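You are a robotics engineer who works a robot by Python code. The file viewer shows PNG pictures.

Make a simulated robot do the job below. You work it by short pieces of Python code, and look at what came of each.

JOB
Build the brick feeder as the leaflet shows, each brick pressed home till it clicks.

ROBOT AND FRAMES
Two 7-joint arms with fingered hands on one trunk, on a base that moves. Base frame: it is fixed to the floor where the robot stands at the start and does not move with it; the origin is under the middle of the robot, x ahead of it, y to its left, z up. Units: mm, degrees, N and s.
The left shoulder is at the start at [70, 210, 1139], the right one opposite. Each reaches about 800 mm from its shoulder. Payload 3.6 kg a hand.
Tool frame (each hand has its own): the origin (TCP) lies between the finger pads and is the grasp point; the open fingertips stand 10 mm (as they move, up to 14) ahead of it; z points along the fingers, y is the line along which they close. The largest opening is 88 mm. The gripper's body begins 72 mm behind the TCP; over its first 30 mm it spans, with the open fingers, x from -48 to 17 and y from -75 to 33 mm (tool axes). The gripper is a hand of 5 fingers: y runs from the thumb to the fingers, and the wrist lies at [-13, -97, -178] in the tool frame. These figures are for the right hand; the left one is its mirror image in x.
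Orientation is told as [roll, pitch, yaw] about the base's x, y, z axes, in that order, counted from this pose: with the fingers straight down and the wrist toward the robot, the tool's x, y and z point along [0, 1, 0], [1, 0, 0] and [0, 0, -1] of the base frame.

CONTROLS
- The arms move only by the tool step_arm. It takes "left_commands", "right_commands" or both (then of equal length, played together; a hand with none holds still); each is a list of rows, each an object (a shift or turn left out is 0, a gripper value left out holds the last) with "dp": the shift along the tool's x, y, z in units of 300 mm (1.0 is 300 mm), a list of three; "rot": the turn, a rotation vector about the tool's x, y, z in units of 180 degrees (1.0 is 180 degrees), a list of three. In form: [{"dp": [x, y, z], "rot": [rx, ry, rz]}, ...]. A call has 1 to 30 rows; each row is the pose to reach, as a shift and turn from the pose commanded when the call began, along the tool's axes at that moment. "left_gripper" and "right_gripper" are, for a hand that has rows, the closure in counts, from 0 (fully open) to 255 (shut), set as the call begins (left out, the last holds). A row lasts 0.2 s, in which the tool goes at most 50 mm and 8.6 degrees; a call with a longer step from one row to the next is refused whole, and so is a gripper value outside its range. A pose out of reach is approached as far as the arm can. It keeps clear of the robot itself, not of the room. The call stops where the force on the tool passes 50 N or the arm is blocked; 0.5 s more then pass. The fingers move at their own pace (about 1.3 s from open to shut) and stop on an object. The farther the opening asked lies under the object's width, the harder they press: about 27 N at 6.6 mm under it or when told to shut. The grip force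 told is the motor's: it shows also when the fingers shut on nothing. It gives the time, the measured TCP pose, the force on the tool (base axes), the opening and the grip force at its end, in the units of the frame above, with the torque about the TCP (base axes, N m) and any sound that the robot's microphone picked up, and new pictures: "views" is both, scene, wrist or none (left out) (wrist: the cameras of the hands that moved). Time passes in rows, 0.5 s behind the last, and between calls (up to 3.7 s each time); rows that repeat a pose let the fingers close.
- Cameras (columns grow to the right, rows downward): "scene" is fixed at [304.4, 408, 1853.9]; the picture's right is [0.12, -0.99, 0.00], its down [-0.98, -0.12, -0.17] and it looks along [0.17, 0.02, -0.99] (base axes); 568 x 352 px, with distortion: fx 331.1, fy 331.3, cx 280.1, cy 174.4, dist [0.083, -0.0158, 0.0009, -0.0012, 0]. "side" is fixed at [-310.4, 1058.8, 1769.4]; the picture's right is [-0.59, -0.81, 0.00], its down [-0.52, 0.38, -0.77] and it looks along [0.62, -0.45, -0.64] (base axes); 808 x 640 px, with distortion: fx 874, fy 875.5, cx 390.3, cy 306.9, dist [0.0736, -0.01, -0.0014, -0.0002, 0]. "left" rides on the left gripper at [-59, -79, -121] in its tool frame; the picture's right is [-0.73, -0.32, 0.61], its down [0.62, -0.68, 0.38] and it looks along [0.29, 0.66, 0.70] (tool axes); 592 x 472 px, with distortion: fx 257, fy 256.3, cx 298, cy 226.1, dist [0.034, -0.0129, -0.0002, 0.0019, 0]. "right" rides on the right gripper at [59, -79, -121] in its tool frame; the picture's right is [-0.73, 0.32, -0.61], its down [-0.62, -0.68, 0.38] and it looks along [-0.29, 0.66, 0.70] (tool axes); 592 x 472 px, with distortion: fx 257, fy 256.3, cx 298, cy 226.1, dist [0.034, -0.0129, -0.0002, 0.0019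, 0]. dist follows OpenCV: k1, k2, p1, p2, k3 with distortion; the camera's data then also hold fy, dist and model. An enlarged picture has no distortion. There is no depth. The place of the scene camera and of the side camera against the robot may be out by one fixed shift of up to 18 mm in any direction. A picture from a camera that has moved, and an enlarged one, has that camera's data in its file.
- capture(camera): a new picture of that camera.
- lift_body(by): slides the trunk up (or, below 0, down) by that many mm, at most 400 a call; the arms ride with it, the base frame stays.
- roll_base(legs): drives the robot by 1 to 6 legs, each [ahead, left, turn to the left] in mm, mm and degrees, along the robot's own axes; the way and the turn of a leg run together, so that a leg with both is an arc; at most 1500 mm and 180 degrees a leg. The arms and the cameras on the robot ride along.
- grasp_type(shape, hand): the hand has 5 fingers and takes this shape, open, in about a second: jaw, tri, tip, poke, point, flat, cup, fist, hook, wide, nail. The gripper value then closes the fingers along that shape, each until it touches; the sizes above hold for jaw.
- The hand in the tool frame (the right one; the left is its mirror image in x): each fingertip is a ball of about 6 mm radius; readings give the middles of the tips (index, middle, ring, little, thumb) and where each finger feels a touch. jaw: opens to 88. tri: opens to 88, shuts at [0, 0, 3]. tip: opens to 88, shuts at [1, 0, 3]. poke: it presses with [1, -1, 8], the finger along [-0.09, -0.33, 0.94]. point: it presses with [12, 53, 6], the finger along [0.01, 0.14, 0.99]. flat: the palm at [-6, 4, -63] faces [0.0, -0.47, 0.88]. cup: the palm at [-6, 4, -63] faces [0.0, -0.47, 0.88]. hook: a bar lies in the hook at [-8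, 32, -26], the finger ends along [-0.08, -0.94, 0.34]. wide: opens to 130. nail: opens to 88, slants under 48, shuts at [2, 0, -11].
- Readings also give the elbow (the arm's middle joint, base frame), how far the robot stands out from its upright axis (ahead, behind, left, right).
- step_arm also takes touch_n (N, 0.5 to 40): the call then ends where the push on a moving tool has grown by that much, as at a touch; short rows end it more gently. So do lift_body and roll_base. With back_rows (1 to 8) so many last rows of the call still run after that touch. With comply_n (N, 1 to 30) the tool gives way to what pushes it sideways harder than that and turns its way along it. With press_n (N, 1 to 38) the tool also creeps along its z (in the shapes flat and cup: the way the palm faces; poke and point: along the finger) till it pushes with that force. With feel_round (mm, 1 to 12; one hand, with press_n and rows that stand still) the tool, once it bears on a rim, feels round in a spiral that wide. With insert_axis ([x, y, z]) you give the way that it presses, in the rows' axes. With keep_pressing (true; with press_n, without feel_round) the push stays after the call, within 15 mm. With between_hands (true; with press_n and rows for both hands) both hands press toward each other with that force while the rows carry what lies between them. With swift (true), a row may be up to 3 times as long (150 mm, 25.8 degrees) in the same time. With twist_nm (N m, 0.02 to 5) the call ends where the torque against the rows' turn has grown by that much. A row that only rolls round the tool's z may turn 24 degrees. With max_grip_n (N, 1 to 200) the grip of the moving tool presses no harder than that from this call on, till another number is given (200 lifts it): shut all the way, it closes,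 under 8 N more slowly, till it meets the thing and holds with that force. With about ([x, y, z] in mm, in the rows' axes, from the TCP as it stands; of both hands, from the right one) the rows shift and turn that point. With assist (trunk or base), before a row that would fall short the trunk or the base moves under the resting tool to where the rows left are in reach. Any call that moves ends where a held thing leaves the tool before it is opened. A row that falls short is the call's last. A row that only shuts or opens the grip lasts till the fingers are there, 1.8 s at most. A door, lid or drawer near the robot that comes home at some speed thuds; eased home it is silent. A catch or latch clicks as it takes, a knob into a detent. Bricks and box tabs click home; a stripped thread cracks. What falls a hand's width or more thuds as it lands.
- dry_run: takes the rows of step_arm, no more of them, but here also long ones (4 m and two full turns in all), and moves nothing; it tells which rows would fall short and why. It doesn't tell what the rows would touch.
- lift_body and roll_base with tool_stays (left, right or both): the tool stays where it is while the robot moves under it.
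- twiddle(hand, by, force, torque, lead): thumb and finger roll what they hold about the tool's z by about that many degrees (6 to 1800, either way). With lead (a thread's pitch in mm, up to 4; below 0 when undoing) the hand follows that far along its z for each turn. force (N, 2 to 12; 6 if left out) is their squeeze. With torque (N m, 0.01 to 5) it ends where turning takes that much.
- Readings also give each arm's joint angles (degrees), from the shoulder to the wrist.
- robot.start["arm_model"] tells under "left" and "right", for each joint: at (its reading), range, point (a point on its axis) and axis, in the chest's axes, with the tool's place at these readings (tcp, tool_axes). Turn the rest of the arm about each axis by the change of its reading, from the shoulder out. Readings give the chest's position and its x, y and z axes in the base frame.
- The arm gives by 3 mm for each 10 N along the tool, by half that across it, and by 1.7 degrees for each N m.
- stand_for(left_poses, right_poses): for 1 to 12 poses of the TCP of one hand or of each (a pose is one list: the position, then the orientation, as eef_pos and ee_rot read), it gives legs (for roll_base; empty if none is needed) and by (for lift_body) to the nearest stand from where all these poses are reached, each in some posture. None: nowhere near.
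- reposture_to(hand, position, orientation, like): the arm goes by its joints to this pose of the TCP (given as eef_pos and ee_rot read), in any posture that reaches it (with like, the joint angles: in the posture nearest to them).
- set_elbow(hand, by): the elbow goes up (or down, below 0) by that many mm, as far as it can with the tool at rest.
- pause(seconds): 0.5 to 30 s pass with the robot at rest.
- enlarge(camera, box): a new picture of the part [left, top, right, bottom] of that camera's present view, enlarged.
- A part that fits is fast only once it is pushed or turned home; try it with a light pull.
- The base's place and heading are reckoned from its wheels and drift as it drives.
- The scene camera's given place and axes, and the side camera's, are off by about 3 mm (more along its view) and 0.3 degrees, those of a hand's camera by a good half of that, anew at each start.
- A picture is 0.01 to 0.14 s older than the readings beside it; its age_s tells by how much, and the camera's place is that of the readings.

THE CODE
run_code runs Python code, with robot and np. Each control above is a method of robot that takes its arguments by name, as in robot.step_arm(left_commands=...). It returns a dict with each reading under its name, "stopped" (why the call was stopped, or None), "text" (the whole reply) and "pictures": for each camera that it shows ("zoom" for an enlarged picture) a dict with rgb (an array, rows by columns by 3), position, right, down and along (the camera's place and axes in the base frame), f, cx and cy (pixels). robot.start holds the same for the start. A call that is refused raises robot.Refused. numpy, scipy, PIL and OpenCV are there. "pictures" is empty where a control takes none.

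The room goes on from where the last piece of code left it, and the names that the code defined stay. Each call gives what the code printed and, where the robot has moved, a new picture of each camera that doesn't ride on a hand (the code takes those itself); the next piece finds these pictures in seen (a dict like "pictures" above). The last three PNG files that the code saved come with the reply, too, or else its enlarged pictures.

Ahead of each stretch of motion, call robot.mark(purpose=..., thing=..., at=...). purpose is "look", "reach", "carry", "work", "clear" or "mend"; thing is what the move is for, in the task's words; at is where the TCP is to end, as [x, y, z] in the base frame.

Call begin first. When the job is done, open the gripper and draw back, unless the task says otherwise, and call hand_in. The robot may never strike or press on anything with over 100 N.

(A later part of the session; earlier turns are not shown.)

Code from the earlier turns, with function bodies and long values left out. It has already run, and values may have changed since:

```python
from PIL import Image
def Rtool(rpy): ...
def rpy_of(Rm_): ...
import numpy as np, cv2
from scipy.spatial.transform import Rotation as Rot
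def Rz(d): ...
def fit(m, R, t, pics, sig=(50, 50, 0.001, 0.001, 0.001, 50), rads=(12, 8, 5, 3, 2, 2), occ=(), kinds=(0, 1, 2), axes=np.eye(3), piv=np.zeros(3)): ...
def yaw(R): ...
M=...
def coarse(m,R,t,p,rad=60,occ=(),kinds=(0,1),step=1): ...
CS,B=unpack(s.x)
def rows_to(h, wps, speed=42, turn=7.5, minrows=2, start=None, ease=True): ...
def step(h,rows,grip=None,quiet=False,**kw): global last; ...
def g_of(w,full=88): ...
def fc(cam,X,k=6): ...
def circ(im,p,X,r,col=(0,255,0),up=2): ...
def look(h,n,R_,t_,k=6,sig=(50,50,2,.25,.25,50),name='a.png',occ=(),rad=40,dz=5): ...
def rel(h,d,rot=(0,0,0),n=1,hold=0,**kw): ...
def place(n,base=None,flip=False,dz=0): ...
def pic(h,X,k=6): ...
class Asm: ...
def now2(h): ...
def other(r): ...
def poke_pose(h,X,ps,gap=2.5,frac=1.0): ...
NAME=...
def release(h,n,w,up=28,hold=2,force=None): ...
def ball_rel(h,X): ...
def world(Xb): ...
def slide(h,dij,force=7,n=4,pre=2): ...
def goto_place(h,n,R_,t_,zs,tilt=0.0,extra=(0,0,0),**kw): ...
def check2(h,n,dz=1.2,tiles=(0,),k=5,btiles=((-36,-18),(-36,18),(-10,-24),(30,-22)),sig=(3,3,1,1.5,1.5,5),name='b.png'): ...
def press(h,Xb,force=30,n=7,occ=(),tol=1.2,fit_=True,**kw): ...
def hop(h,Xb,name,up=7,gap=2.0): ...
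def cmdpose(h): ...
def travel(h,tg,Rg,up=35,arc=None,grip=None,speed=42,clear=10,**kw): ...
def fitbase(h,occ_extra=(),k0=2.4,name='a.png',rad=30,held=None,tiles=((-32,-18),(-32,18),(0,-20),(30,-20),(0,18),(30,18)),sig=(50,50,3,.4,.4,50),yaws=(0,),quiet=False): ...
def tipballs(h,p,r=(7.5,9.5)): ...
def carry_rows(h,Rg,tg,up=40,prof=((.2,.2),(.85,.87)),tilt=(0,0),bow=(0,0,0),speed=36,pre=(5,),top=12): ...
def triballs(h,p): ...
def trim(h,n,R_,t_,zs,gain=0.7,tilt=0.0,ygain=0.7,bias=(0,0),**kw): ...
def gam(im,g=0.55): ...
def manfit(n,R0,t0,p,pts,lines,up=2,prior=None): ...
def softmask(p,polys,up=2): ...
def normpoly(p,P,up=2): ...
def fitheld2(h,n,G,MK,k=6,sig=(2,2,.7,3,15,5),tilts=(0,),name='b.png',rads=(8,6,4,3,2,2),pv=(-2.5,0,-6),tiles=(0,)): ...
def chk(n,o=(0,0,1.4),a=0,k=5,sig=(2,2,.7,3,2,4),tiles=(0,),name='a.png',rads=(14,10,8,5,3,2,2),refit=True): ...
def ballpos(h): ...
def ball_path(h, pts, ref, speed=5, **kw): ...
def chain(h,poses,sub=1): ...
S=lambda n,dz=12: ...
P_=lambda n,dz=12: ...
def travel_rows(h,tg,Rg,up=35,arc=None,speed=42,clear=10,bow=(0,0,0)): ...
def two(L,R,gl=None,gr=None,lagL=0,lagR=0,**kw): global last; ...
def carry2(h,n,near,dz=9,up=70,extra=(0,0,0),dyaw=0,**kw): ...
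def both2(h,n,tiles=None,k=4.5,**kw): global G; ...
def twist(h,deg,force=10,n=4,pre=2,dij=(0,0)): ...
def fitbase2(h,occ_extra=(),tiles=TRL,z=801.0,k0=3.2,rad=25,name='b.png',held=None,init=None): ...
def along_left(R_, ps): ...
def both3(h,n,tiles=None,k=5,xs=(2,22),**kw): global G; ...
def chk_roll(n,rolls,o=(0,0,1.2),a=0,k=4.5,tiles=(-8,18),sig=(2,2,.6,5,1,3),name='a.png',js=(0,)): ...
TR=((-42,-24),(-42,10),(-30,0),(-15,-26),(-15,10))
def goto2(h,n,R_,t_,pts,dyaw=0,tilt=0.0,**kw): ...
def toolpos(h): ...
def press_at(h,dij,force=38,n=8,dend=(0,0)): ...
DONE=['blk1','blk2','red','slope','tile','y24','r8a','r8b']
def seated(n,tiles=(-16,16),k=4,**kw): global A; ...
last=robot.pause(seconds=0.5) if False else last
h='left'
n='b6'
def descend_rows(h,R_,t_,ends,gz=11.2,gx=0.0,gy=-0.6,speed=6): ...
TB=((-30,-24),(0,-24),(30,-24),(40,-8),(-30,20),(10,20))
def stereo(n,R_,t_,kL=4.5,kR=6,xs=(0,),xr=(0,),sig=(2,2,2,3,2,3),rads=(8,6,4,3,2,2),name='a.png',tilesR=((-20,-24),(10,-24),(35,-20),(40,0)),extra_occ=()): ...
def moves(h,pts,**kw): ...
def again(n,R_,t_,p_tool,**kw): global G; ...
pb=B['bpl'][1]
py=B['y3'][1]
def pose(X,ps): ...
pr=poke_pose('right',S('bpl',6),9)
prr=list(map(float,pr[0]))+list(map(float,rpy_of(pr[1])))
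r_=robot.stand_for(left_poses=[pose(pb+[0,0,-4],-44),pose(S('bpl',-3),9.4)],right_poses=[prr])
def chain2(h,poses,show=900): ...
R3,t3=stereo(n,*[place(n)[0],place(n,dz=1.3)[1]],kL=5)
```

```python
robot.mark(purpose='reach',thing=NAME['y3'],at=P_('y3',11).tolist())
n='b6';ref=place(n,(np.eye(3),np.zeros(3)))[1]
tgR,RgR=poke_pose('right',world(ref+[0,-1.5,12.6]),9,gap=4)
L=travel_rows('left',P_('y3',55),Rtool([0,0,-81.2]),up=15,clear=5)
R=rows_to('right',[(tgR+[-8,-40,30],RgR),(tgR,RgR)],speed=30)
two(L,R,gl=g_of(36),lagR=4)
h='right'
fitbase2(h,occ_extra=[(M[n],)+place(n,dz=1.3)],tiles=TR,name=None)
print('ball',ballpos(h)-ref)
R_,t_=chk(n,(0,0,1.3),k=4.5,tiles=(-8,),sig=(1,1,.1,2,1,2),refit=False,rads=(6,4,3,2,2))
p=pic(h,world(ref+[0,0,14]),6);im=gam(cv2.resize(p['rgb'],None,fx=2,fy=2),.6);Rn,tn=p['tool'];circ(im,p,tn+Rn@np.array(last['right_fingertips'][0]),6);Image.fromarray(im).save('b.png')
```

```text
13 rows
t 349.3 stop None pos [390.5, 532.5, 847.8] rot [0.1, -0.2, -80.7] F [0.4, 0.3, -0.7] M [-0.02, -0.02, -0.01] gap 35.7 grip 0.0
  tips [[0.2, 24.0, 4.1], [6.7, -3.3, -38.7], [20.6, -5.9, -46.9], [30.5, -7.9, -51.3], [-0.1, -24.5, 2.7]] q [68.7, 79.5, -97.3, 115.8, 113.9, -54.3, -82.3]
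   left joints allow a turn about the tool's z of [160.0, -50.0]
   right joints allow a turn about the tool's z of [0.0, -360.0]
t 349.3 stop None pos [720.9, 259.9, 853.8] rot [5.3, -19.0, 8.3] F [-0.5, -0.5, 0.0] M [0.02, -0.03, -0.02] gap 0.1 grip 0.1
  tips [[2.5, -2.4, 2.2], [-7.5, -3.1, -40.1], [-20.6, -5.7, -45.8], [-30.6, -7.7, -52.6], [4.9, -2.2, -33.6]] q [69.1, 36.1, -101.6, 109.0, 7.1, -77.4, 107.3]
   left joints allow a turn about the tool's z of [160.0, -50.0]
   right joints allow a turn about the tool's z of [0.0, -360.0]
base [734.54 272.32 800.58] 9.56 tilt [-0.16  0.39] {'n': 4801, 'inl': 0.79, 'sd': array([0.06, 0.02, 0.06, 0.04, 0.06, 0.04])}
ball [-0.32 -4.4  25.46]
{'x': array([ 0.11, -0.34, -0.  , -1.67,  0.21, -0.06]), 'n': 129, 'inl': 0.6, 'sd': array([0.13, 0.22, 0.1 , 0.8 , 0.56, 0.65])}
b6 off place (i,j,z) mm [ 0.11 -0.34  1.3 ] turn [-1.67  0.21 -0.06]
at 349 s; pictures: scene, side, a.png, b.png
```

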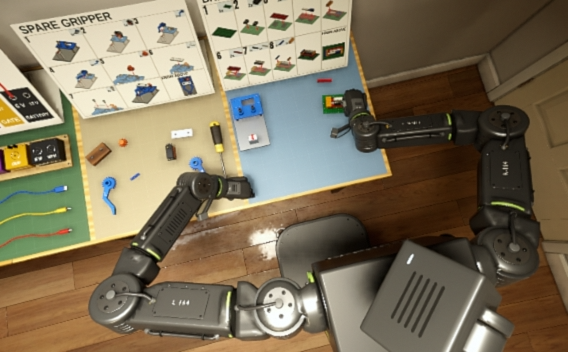

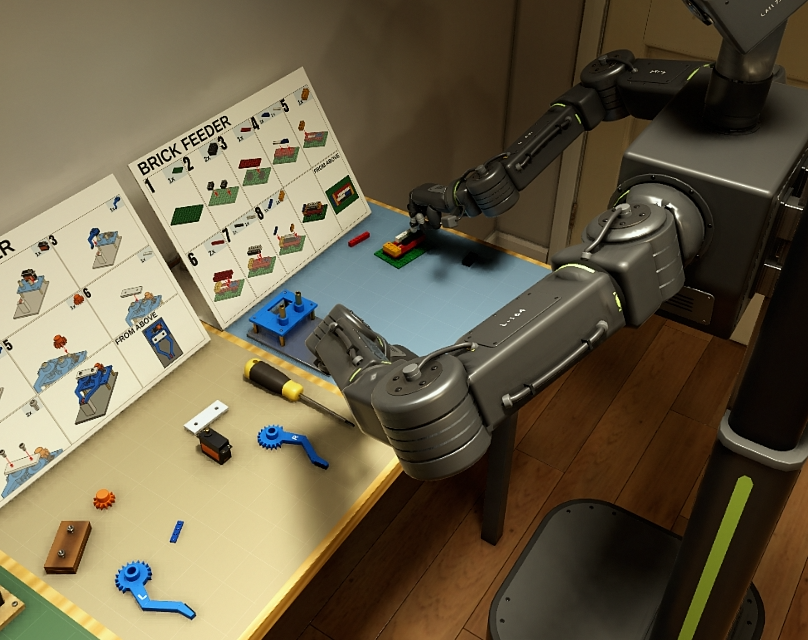

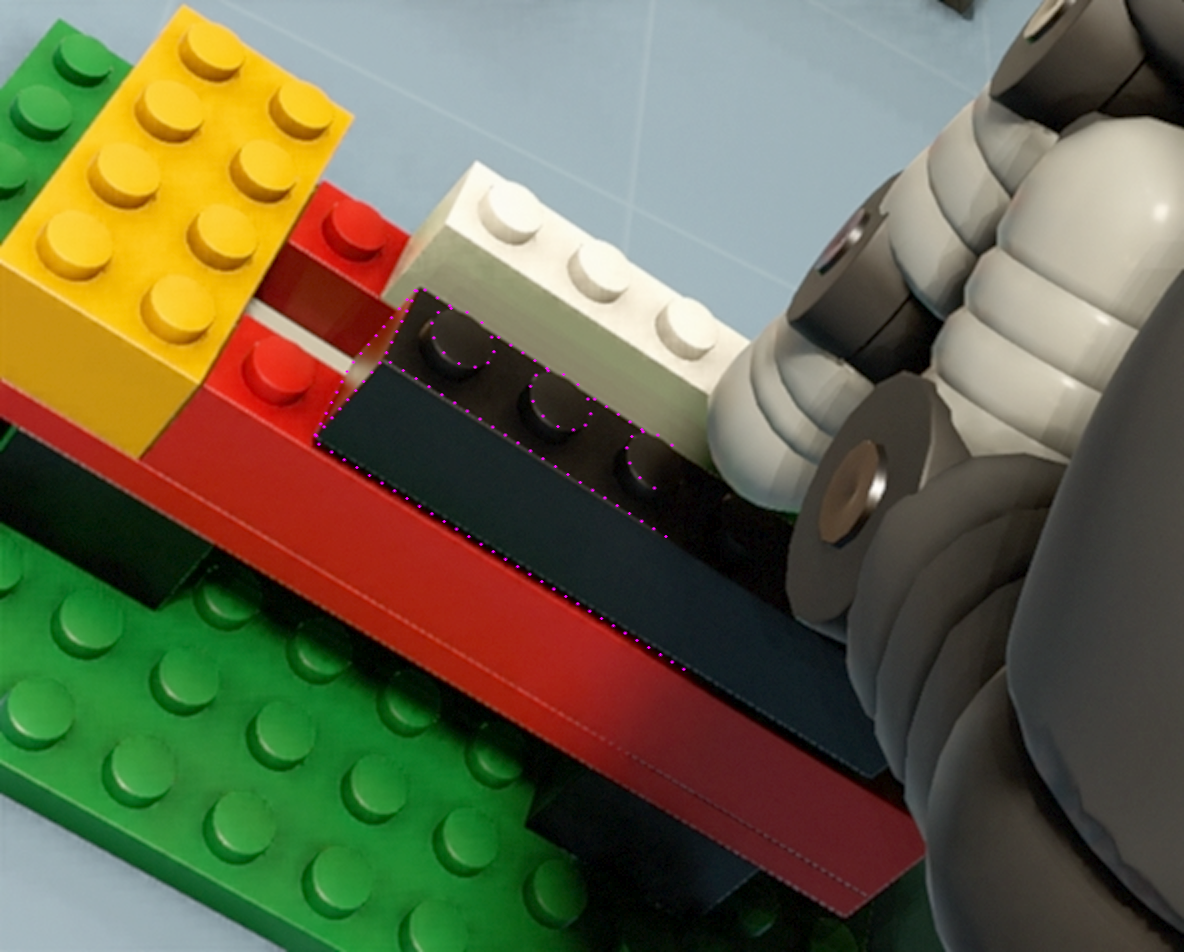

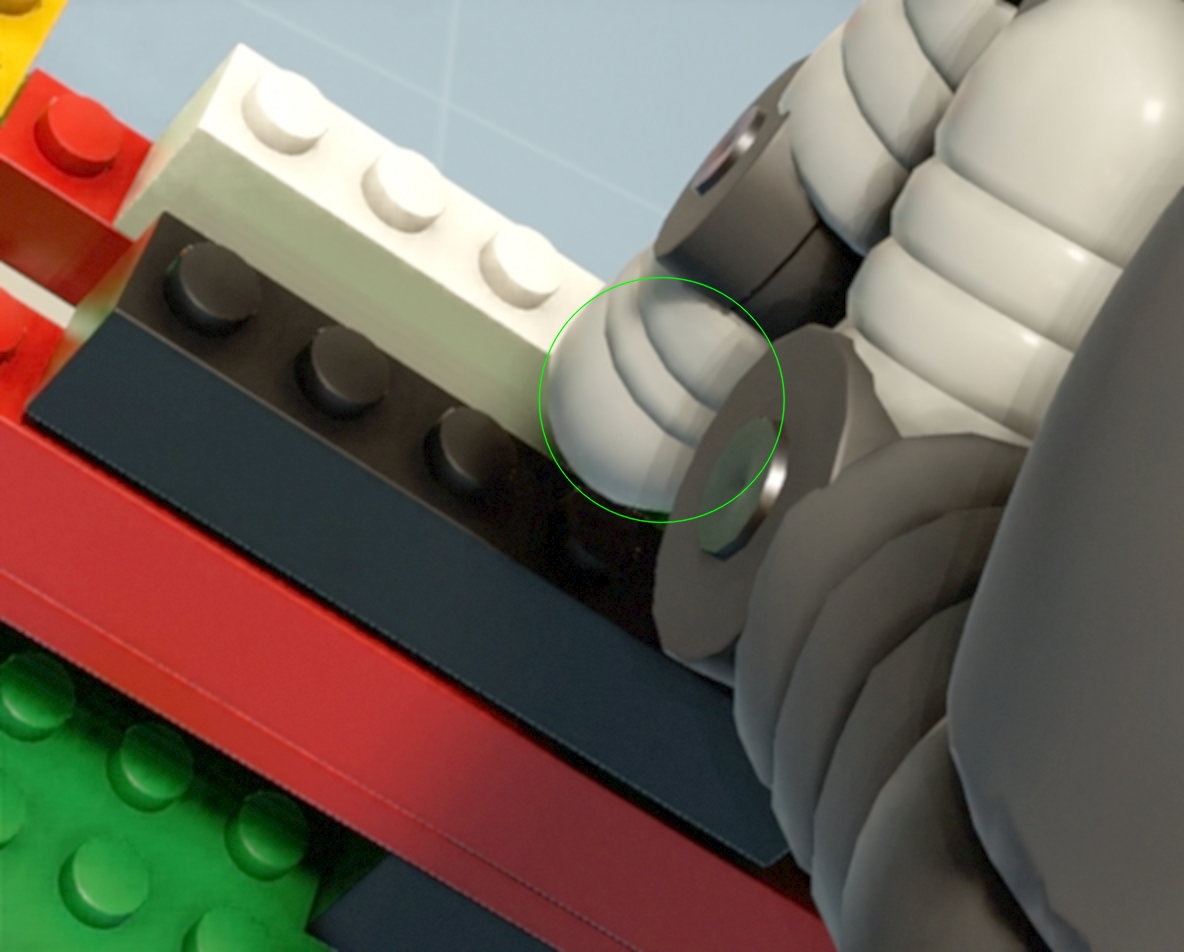

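```python
robot.mark(purpose='work',thing=NAME['b6'],at=(now2('right')[1]+[0,0,-11]).tolist())
ball_path(h,[(0,-3.8,21.5),(0,-3.8,18.8)],ref,speed=5,quiet=True)
r=press_at(h,(0,0),force=14,n=4,dend=(0,-1.2))
fitbase2(h,occ_extra=[(M[n],)+place(n,dz=1.3)],tiles=TR,name=None)
print('ball',ballpos(h)-ref)
Rn,tn=now2(h);Rb,tb=B['base'];print('touch',Rb.T@(tn+Rn@np.array(last['right_touch'][0])-tb)-ref)
R_,t_=chk_roll(n,(6,0,-6,-12),o=(0,0,1.1),tiles=(-12,),k=5,sig=(.3,.3,.4,5,1,1))
```

```text
t 351.2 stop None pos [720.1, 259.4, 843.9] rot [5.5, -19.4, 8.3] F [-1.4, -1.6, 14.8] M [-0.05, -0.04, -0.01] gap 0.1 grip 0.1
  tips [[2.6, 1.0, 3.2], [-7.5, -3.1, -40.1], [-20.6, -5.7, -45.8], [-30.6, -7.7, -52.6], [4.9, -2.2, -33.6]] q [67.4, 35.8, -101.7, 107.6, 5.1, -76.6, 108.1]
   right_touch [[-2.2, 3.1, 7.8], None, None, None, None]
   right joints allow a turn about the tool's z of [60.0, -360.0]
[]
base [733.92 273.13 800.34] 9.51 tilt [-0.18  0.37] {'n': 4622, 'inl': 0.79, 'sd': array([0.06, 0.02, 0.06, 0.04, 0.06, 0.04])}
ball [-0.11 -2.12 15.48]
touch [ 4.29  1.43 11.4 ]
6 0 0.67 78 b6 off place (i,j,z) mm [-0.01 -0.07  1.01] turn [ 1.47 -0.54  0.13]
0 0 0.77 104 b6 off place (i,j,z) mm [ 0.05 -0.05  0.99] turn [-7.68  0.06  0.07]
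-6 0 0.75 104 b6 off place (i,j,z) mm [ 0.06 -0.06  0.95] turn [-8.08  0.06  0.13]
-12 0 0.81 104 b6 off place (i,j,z) mm [ 0.11 -0.15  0.74] turn [-11.47   0.01   0.1 ]
at 351 s; pictures: scene, side, a.png
```

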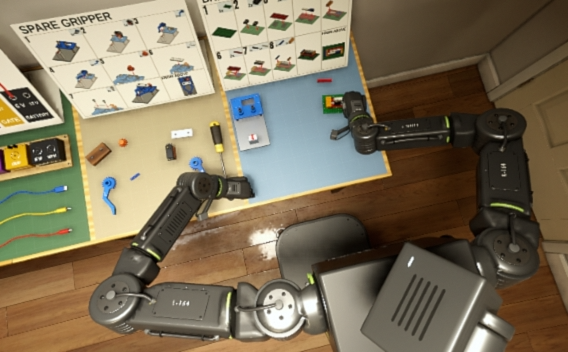

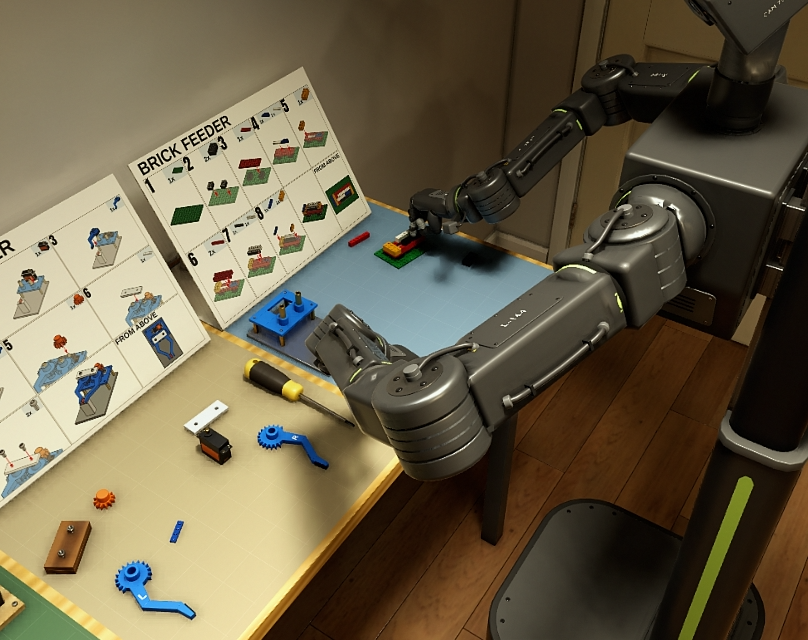

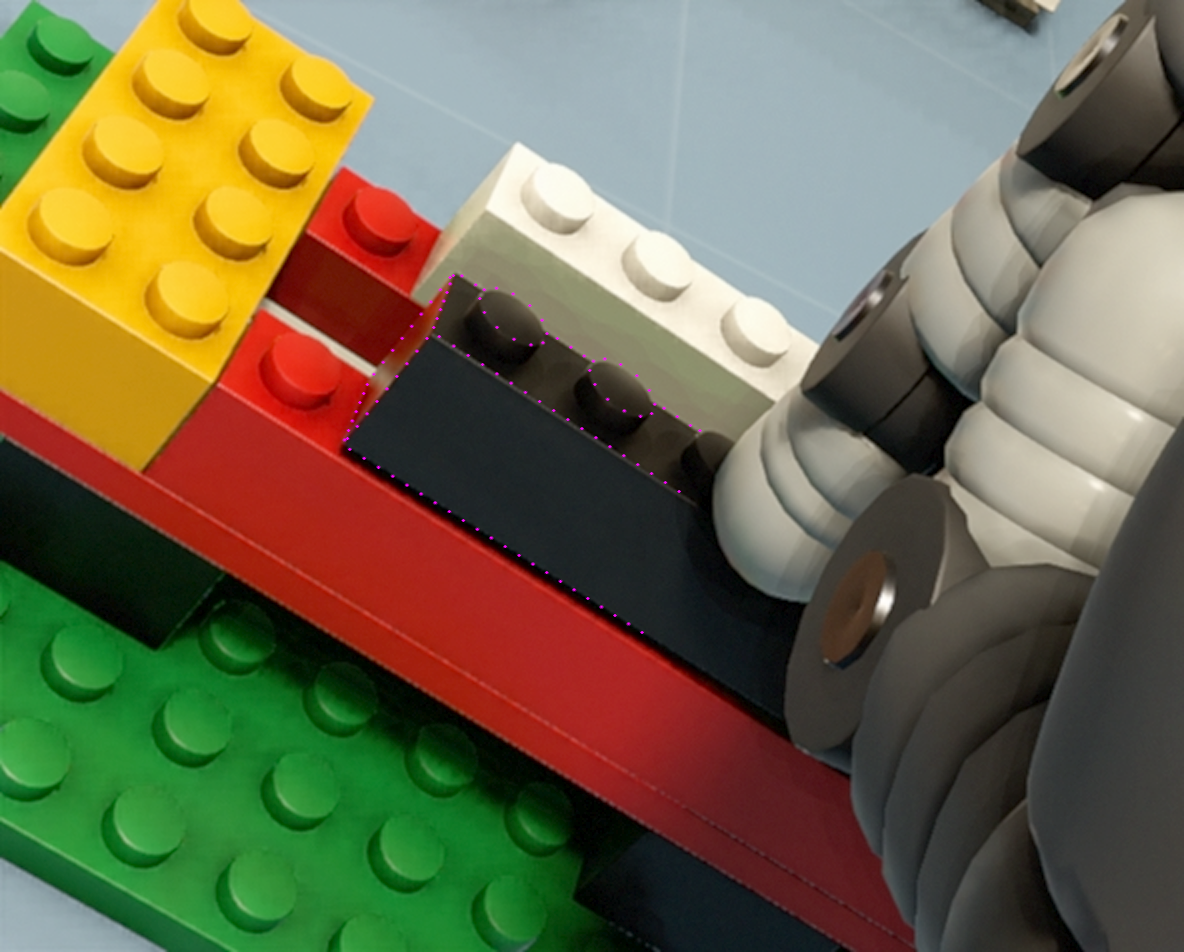

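```python
Rn,tn=now2(h);d=Rn.T@B['base'][0]@np.array([0,-3.2,0.])
r=step(h,[dict(dp=(d*f/300).tolist()) for f in (.35,.65,.85,1,1,1,1)],press_n=33);other(r)
fitbase2(h,occ_extra=[(M[n],)+place(n,dz=.5)],tiles=TR,name=None)
print('ball',ballpos(h)-ref)
Rn,tn=now2(h);Rb,tb=B['base'];print('touch',Rb.T@(tn+Rn@np.array(last['right_touch'][0])-tb)-ref)
R_,t_=chk_roll(n,(6,0,-8),o=(0,0,.5),tiles=(-12,),k=5,sig=(.3,.3,.8,5,1,1))
```

```text
t 353.2 stop None pos [717.4, 260.0, 843.4] rot [5.8, -20.4, 8.2] F [-0.1, -1.9, 31.9] M [0.0, -0.22, 0.0] gap 0.1 grip 0.0
  tips [[1.5, 2.2, 2.7], [-7.5, -3.1, -40.1], [-20.6, -5.7, -45.8], [-30.6, -7.7, -52.6], [4.9, -2.2, -33.6]] q [66.6, 35.7, -101.7, 107.7, 3.5, -77.0, 108.7]
   left_mean force [-0.02, -0.05, 0.12]
   right_mean force [-1.44, -1.9, 32.31]
   right_touch [[0.3, 4.7, 8.1], None, None, None, None]
   right joints allow a turn about the tool's z of [10.0, -360.0]
   heard click
['heard: click']
base [733.85 272.21 800.78] 9.66 tilt [-0.12  0.41] {'n': 4659, 'inl': 0.79, 'sd': array([0.06, 0.02, 0.06, 0.04, 0.06, 0.04])}
ball [ 0.76 -4.7  15.8 ]
touch [ 1.5  -0.47 11.51]
6 0 0.89 90 b6 off place (i,j,z) mm [ 0.05 -0.01  0.44] turn [0.08 0.06 0.09]
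0 0 0.86 92 b6 off place (i,j,z) mm [0.05 0.   0.39] turn [-0.15  0.08  0.1 ]
-8 0 0.81 84 b6 off place (i,j,z) mm [ 0.19 -0.1  -0.32] turn [-10.77   0.07   0.06]
at 353 s; pictures: scene, side, a.png
```

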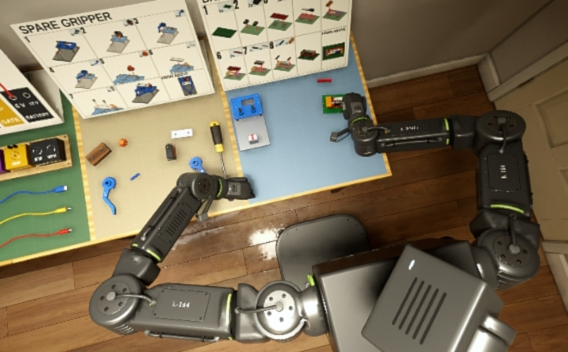

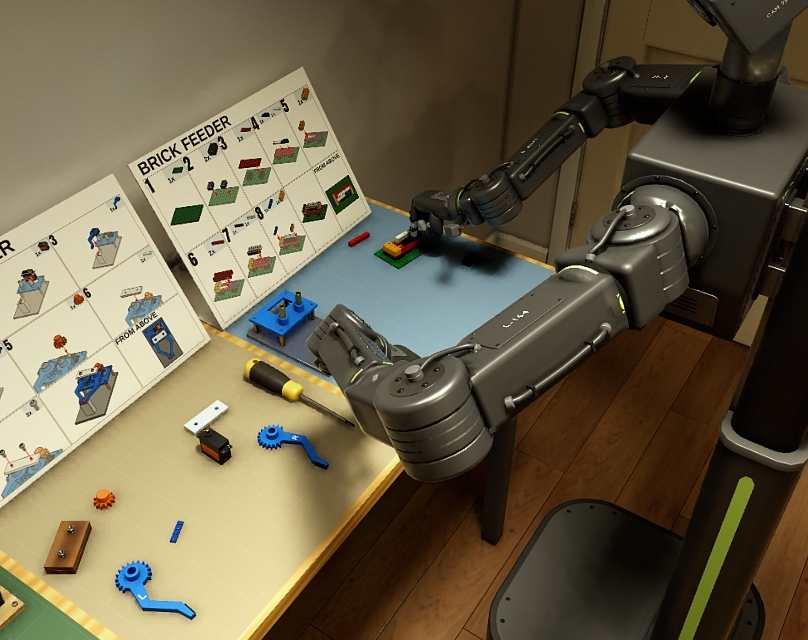

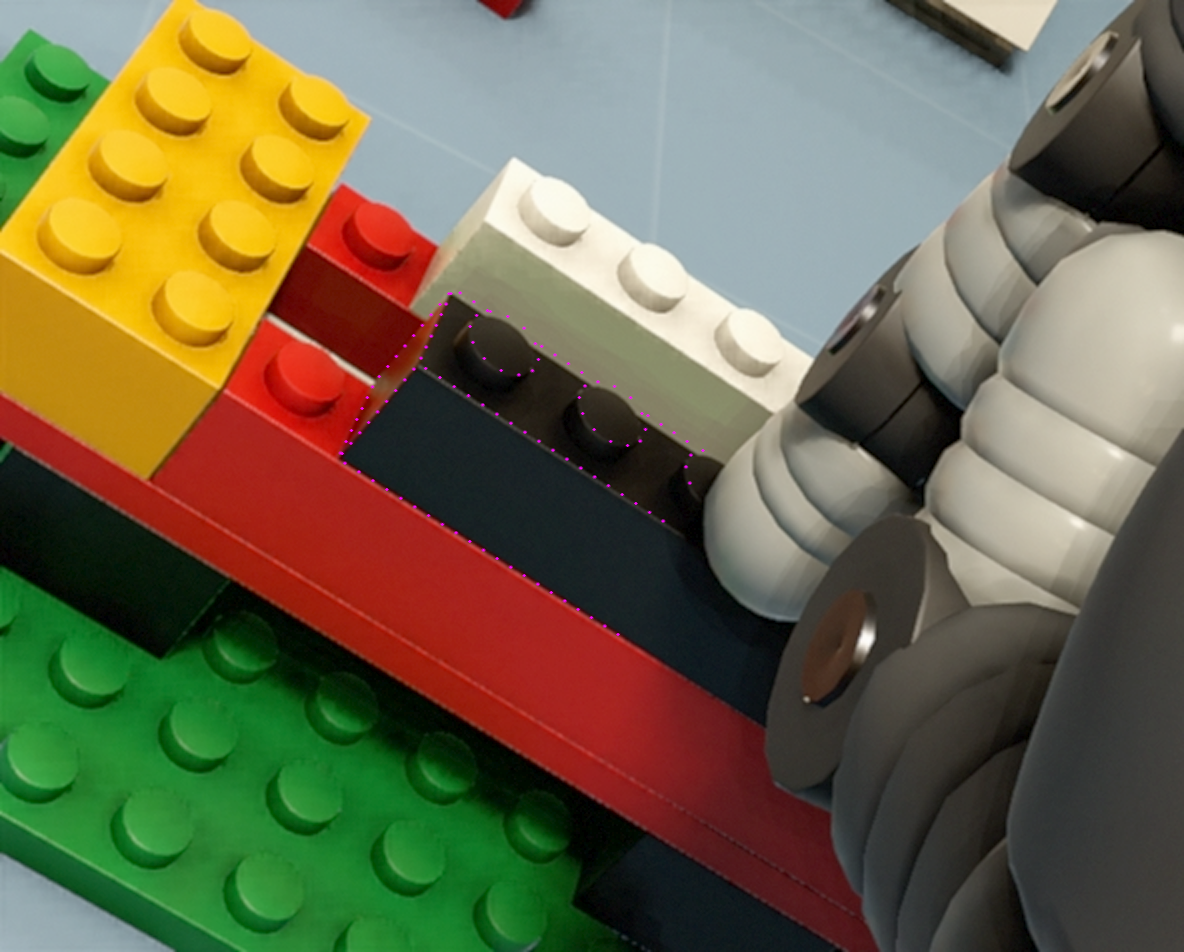

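```python
DONE.append('b6');A=Asm(DONE)
Rn,tc=cmdpose(h);tn=now2(h)[1];z1=tn[2]-tc[2]+5.5
robot.mark(purpose='work',thing=NAME['w6'],at=(tn+B['base'][0]@np.array([3,15,0.])).tolist())
moves(h,[(0,0,z1*.4),(0,0,z1*.8),(0,1,z1),(2,8,z1),(3.3,13.5,z1-1)])
fitbase2(h,tiles=TR,name=None)
print('ball',ballpos(h)-ref)
seated('b6',tiles=(-12,),k=5)
p=fc('side',world(ref+[0,8,12]),12);Image.fromarray(gam(p['rgb'],.6)).save('b.png')
```

```text
t 355.6 stop None pos [732.3, 257.1, 845.1] rot [5.3, -18.9, 8.2] F [-0.1, 0.2, -0.1] M [-0.03, 0.01, -0.02] gap 0.1 grip 0.0
  tips [[1.7, -0.3, 2.1], [-7.5, -3.1, -40.1], [-20.6, -5.7, -45.8], [-30.6, -7.7, -52.6], [4.9, -2.2, -33.6]] q [67.4, 36.5, -100.3, 106.5, 6.1, -74.9, 106.3]
   right joints allow a turn about the tool's z of [10.0, -360.0]
base [732.04 277.66 801.26] 10.2 tilt [-0.04  0.08] {'n': 1918, 'inl': 0.52, 'sd': array([0.13, 0.06, 0.17, 0.09, 0.12, 0.09])}
ball [ 8.89  8.44 17.05]
0 0 0.8 100 b6 off place (i,j,z) mm [-0.04  0.07  1.34] turn [ 6.59 -1.91  1.97]
at 356 s; pictures: scene, side, a.png, b.png
```

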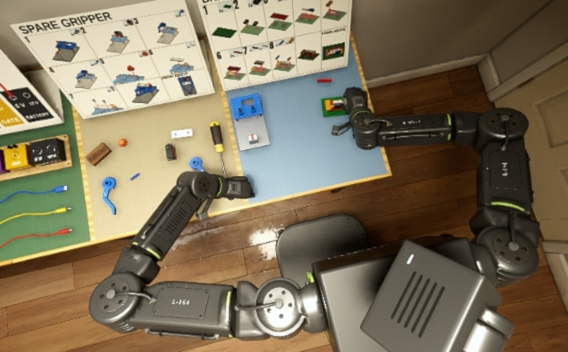

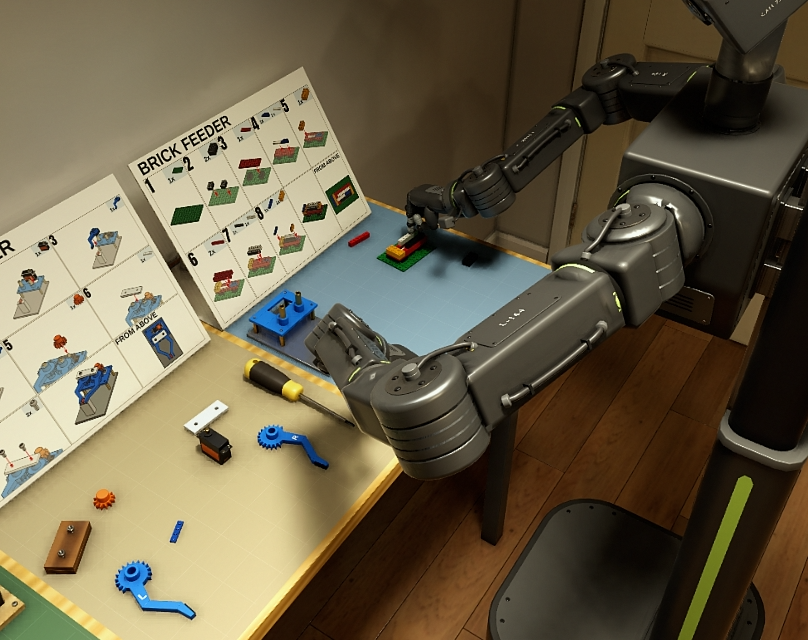

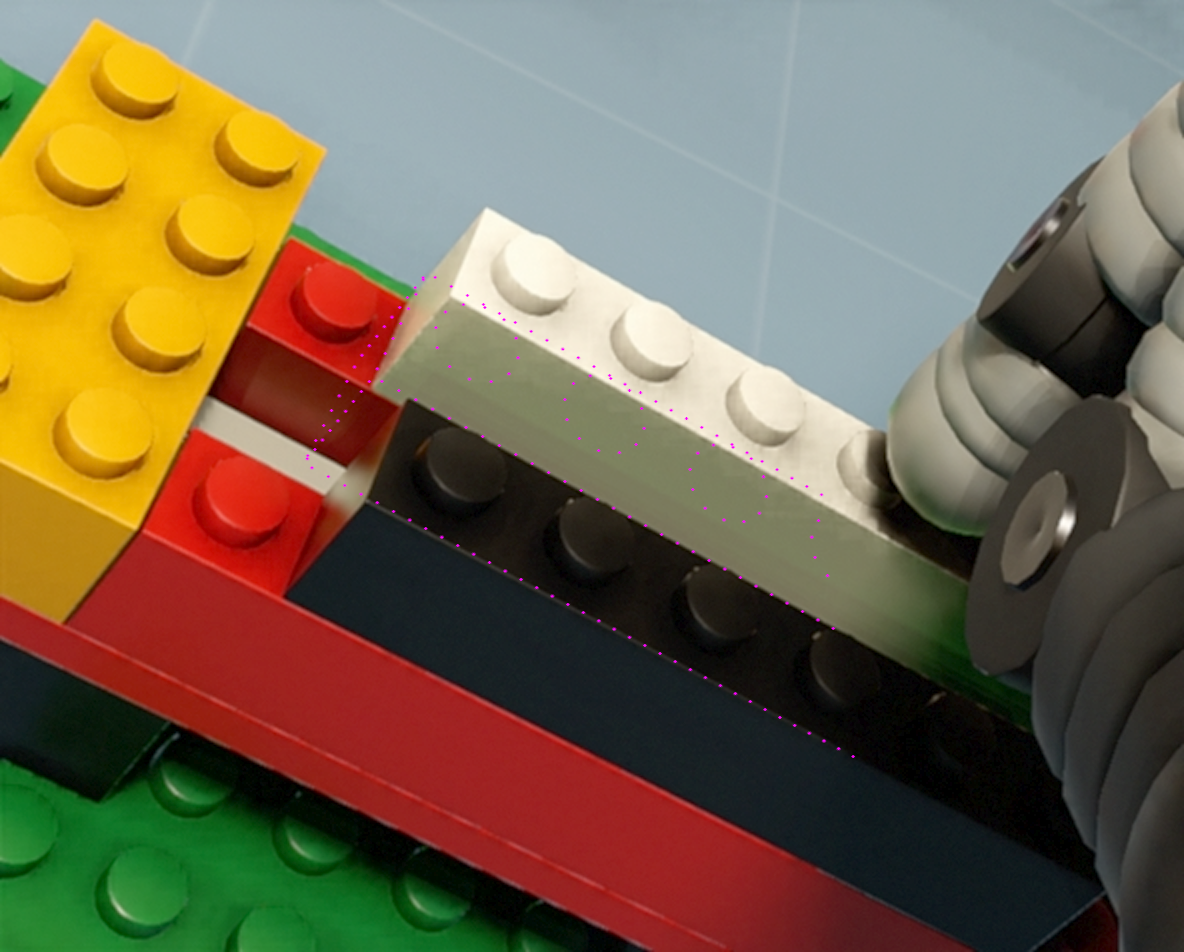

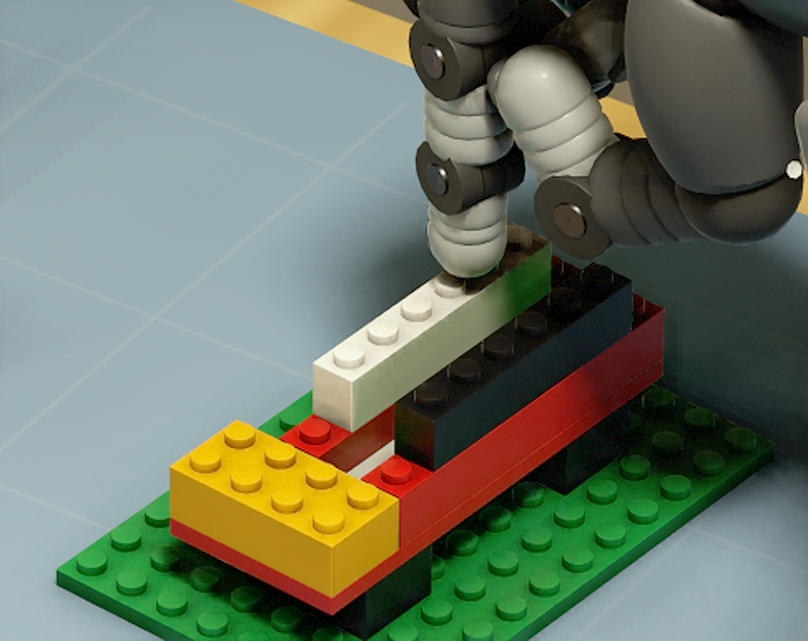

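```python
def refit(h,init,yaws=(-8,-4,0,4,8),occ_extra=(),tiles=TR,rad=60,**kw):
    Rb,tb=init;p0=pic(h,tb+[0,0,12],3.0);oc=tipballs(h,p0)+list(occ_extra);best=None
    for a in yaws:
        R1=Rz(yaw(Rb)+a);t1,s_=coarse(A,R1,np.r_[tb[:2],801.],p0,rad=rad,occ=oc,kinds=(0,1))
        R1,t1,inf=fit(A,R1,t1,[p0],occ=oc,sig=(50,50,.05,.1,.1,50),rads=(8,6,4,3,2))
        if best is None or inf['inl']*inf['n']>best[0]: best=(inf['inl']*inf['n'],R1,t1)
    return fitbase2(h,occ_extra=occ_extra,tiles=tiles,init=best[1:],rad=4,**kw)
refit(h,(Rz(9.6-90),np.array([731.,272.,801.])))
print('ball',ballpos(h)-ref)
seated('b6',tiles=(-12,),k=5,name=None) if False else None
seated('b6',tiles=(-12,),k=5);seated('w6',tiles=(-12,),k=5);
```

```text
base [724.69 274.8  800.52] 14.25 tilt [-0.    0.26] {'n': 5110, 'inl': 0.74, 'sd': array([0.04, 0.02, 0.05, 0.04, 0.04, 0.03])}
ball [ 7.76 15.03 17.75]
0 0 0.87 138 b6 off place (i,j,z) mm [0.03 0.02 0.38] turn [-0.18 -0.05 -0.07]
0 0 0.88 113 w6 off place (i,j,z) mm [ 0.04 -0.02  0.  ] turn [0.13 0.11 0.17]
at 356 s; pictures: b.png, a.png
```

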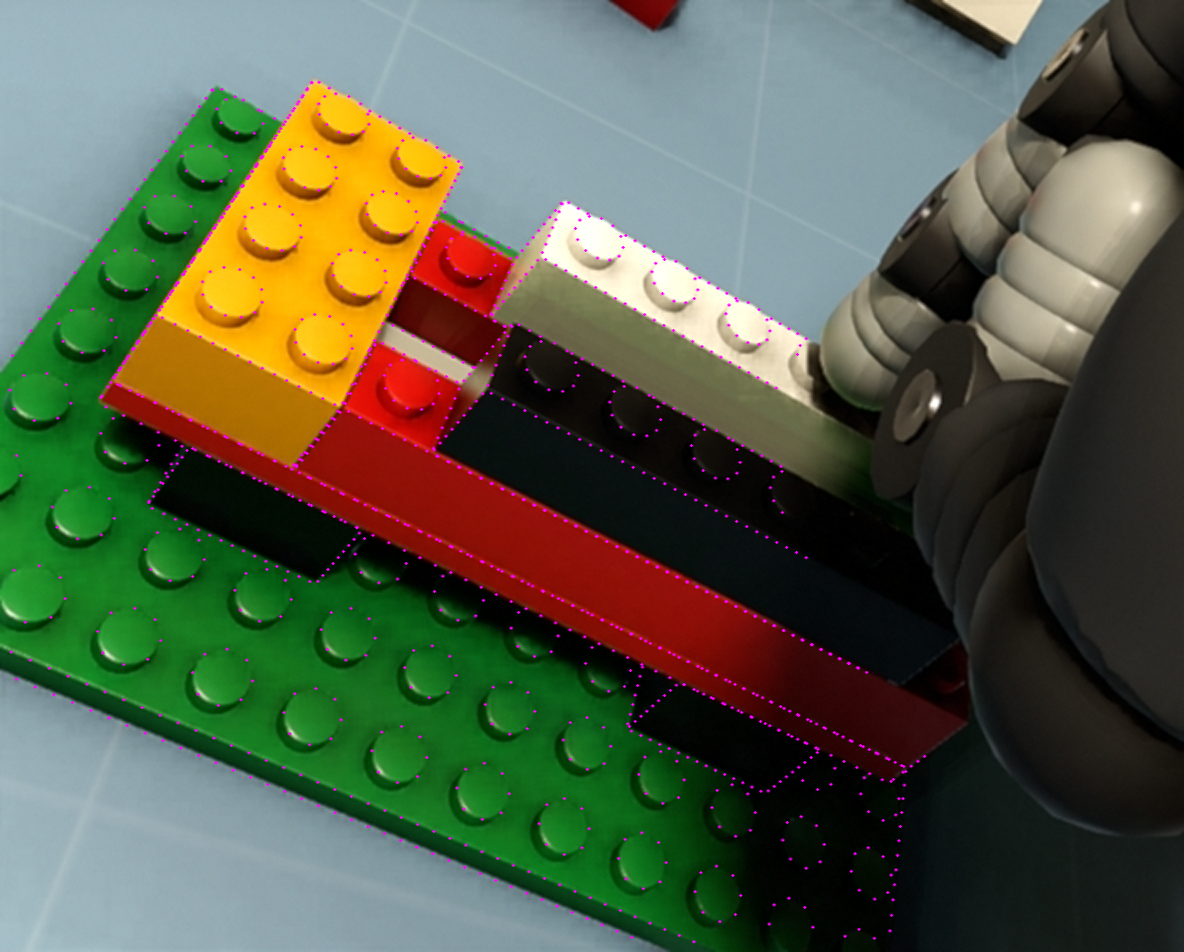

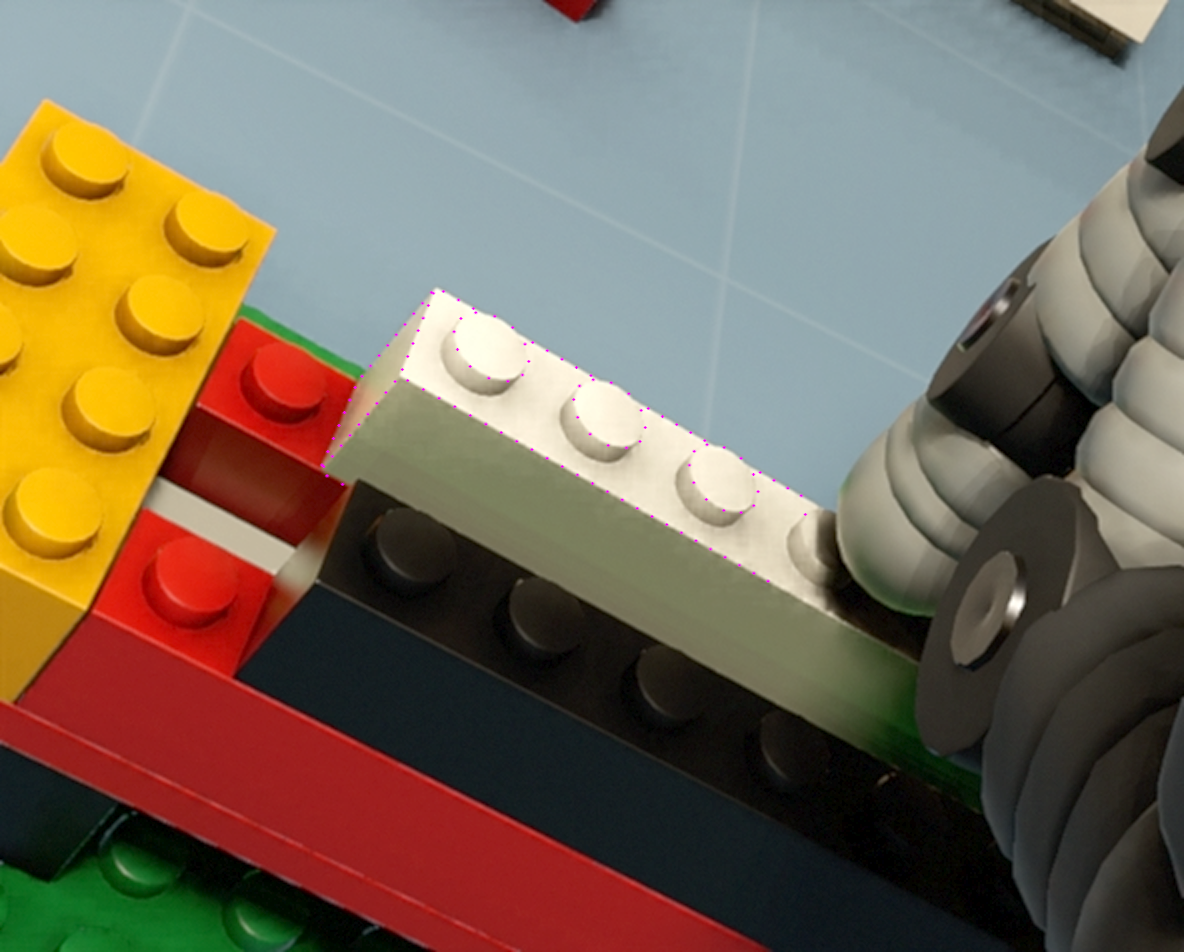

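```python
robot.mark(purpose='mend',thing='brick feeder',at=(now2(h)[1]+[22,0,-1]).tolist())
init=(B['base'][0].copy(),B['base'][1]+[20,0,0])
slide(h,(5,22),force=2.5,n=6,pre=2)
refit(h,init)
print('ball',ballpos(h)-ref)
seated('w6',tiles=(-12,),k=5);
p=fc('side',world(ref+[0,8,12]),12);Image.fromarray(gam(p['rgb'],.6)).save('c.png')
```

```text
t 357.8 stop None pos [753.2, 258.5, 842.6] rot [5.3, -18.9, 8.2] F [0.3, 1.0, -0.8] M [0.01, 0.0, 0.01] gap 0.1 grip 0.0
  tips [[1.7, 0.6, 3.0], [-7.5, -3.1, -40.1], [-20.6, -5.7, -45.8], [-30.6, -7.7, -52.6], [4.9, -2.2, -33.6]] q [67.6, 36.1, -99.3, 102.0, 7.0, -71.0, 104.7]
   right joints allow a turn about the tool's z of [10.0, -360.0]
[]
base [739.38 275.9  799.61] 14.48 tilt [0.02 0.34] {'n': 4495, 'inl': 0.77, 'sd': array([0.04, 0.02, 0.05, 0.03, 0.04, 0.03])}
ball [ 9.74 25.19 14.96]
0 0 0.86 118 w6 off place (i,j,z) mm [-0.   -0.01 -0.  ] turn [0.15 0.12 0.11]
at 358 s; pictures: scene, side, b.png, a.png, c.png
```

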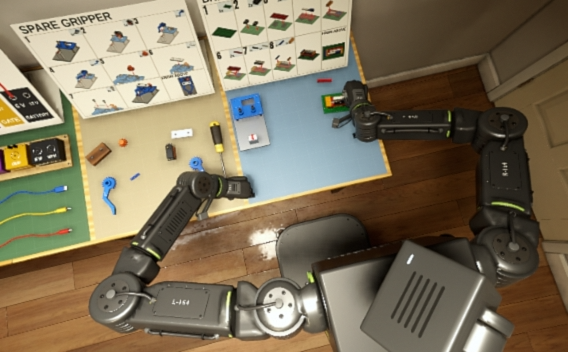

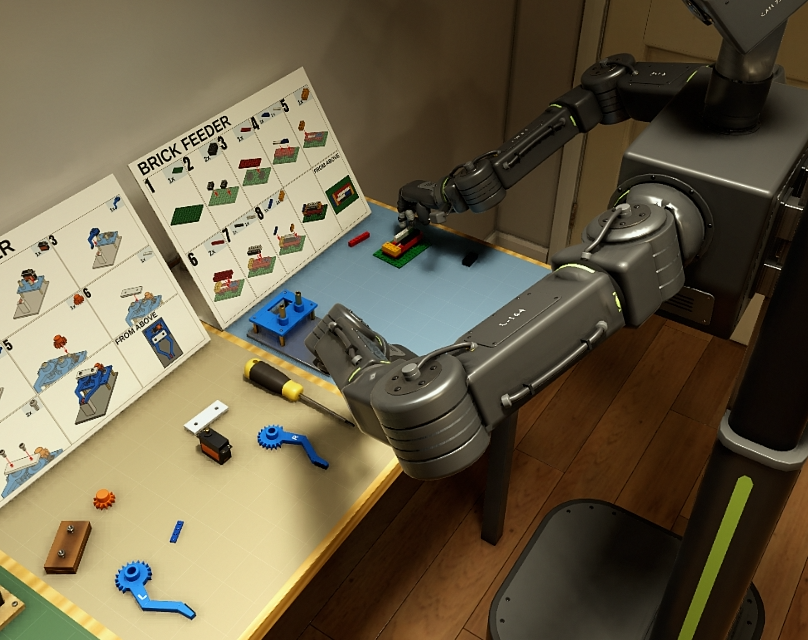

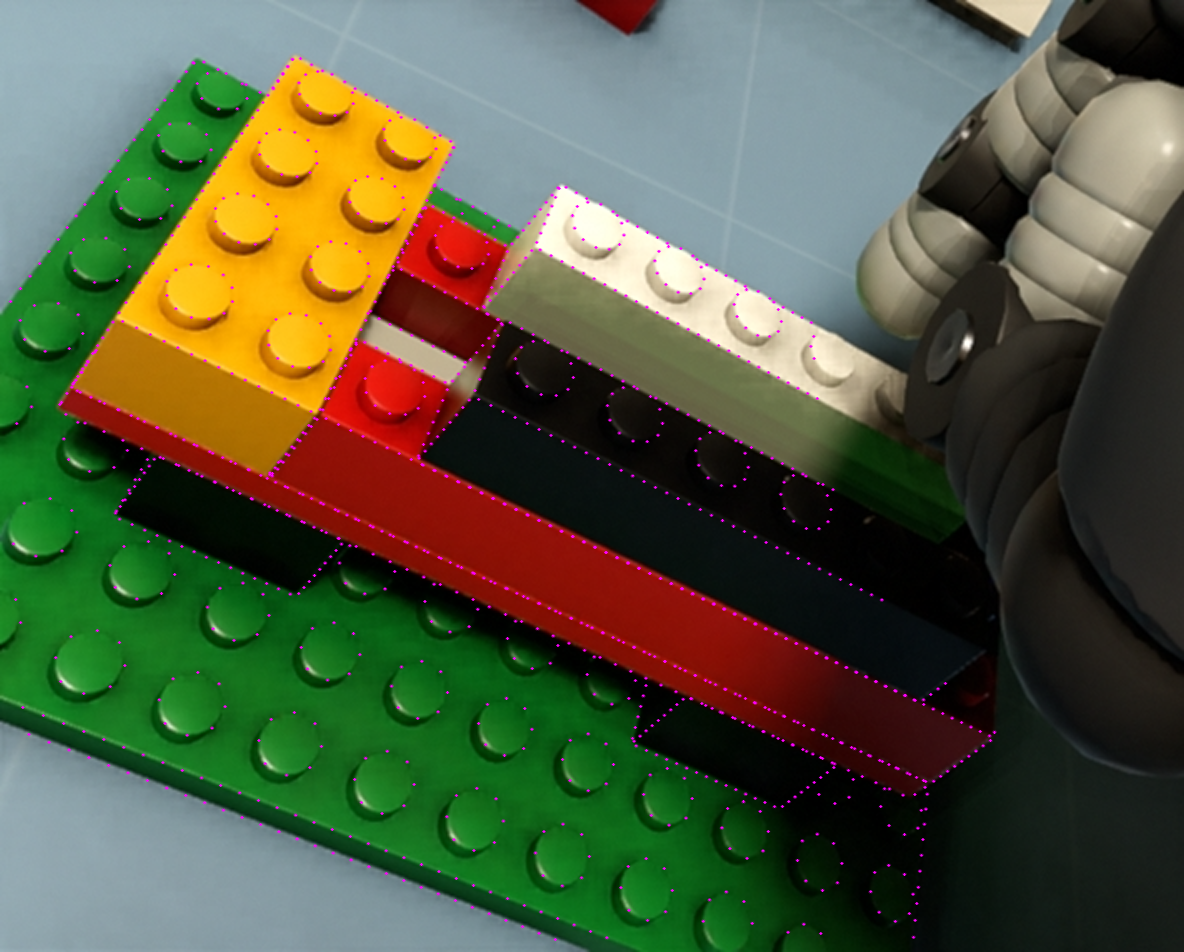

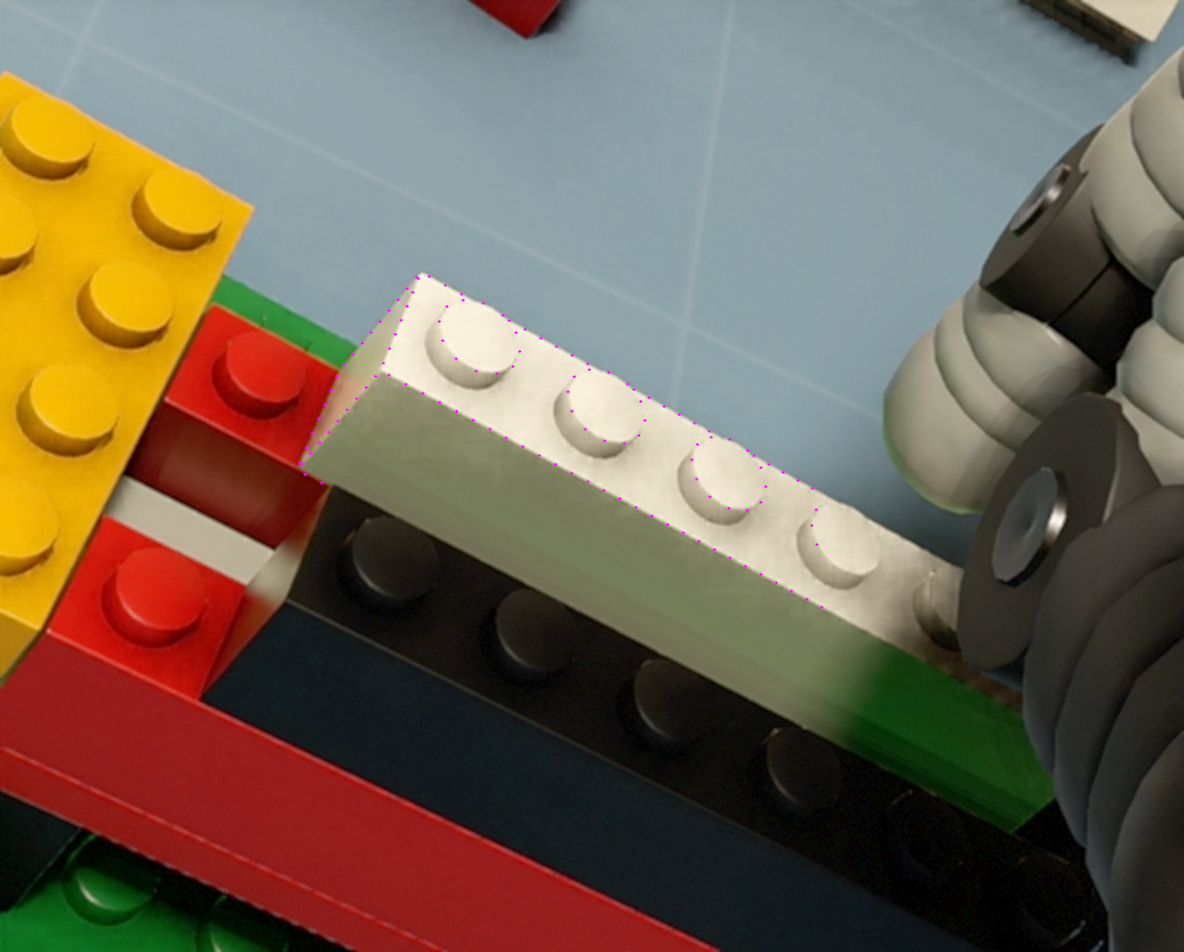

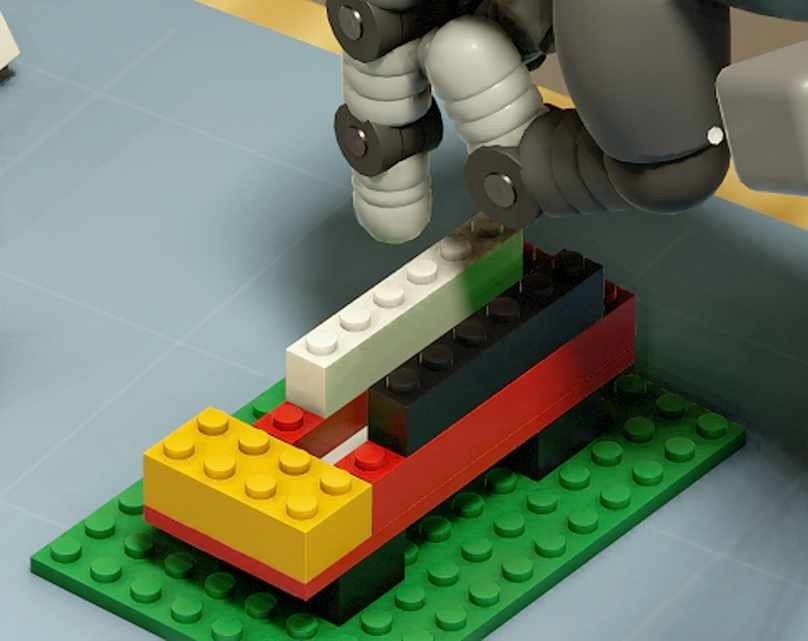

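```python
h='left';n='y3'
R_,t_,p=look(h,n,B[n][0],B[n][1],k=5,rad=30)
```

```text
y3 [393.87 532.66 799.83] -81.34 {'x': array([-0.34,  0.63,  0.71, -0.01, -0.05, -0.18]), 'n': 129, 'inl': 0.96, 'sd': array([0.38, 0.36, 0.83, 0.24, 0.23, 0.31])}
  tool [390.7  532.98 847.82] [ -0.2   -0.31 -80.88] in tool [ 3.25  0.56 47.98] rel yaw -0.46
at 358 s; pictures: a.png
```

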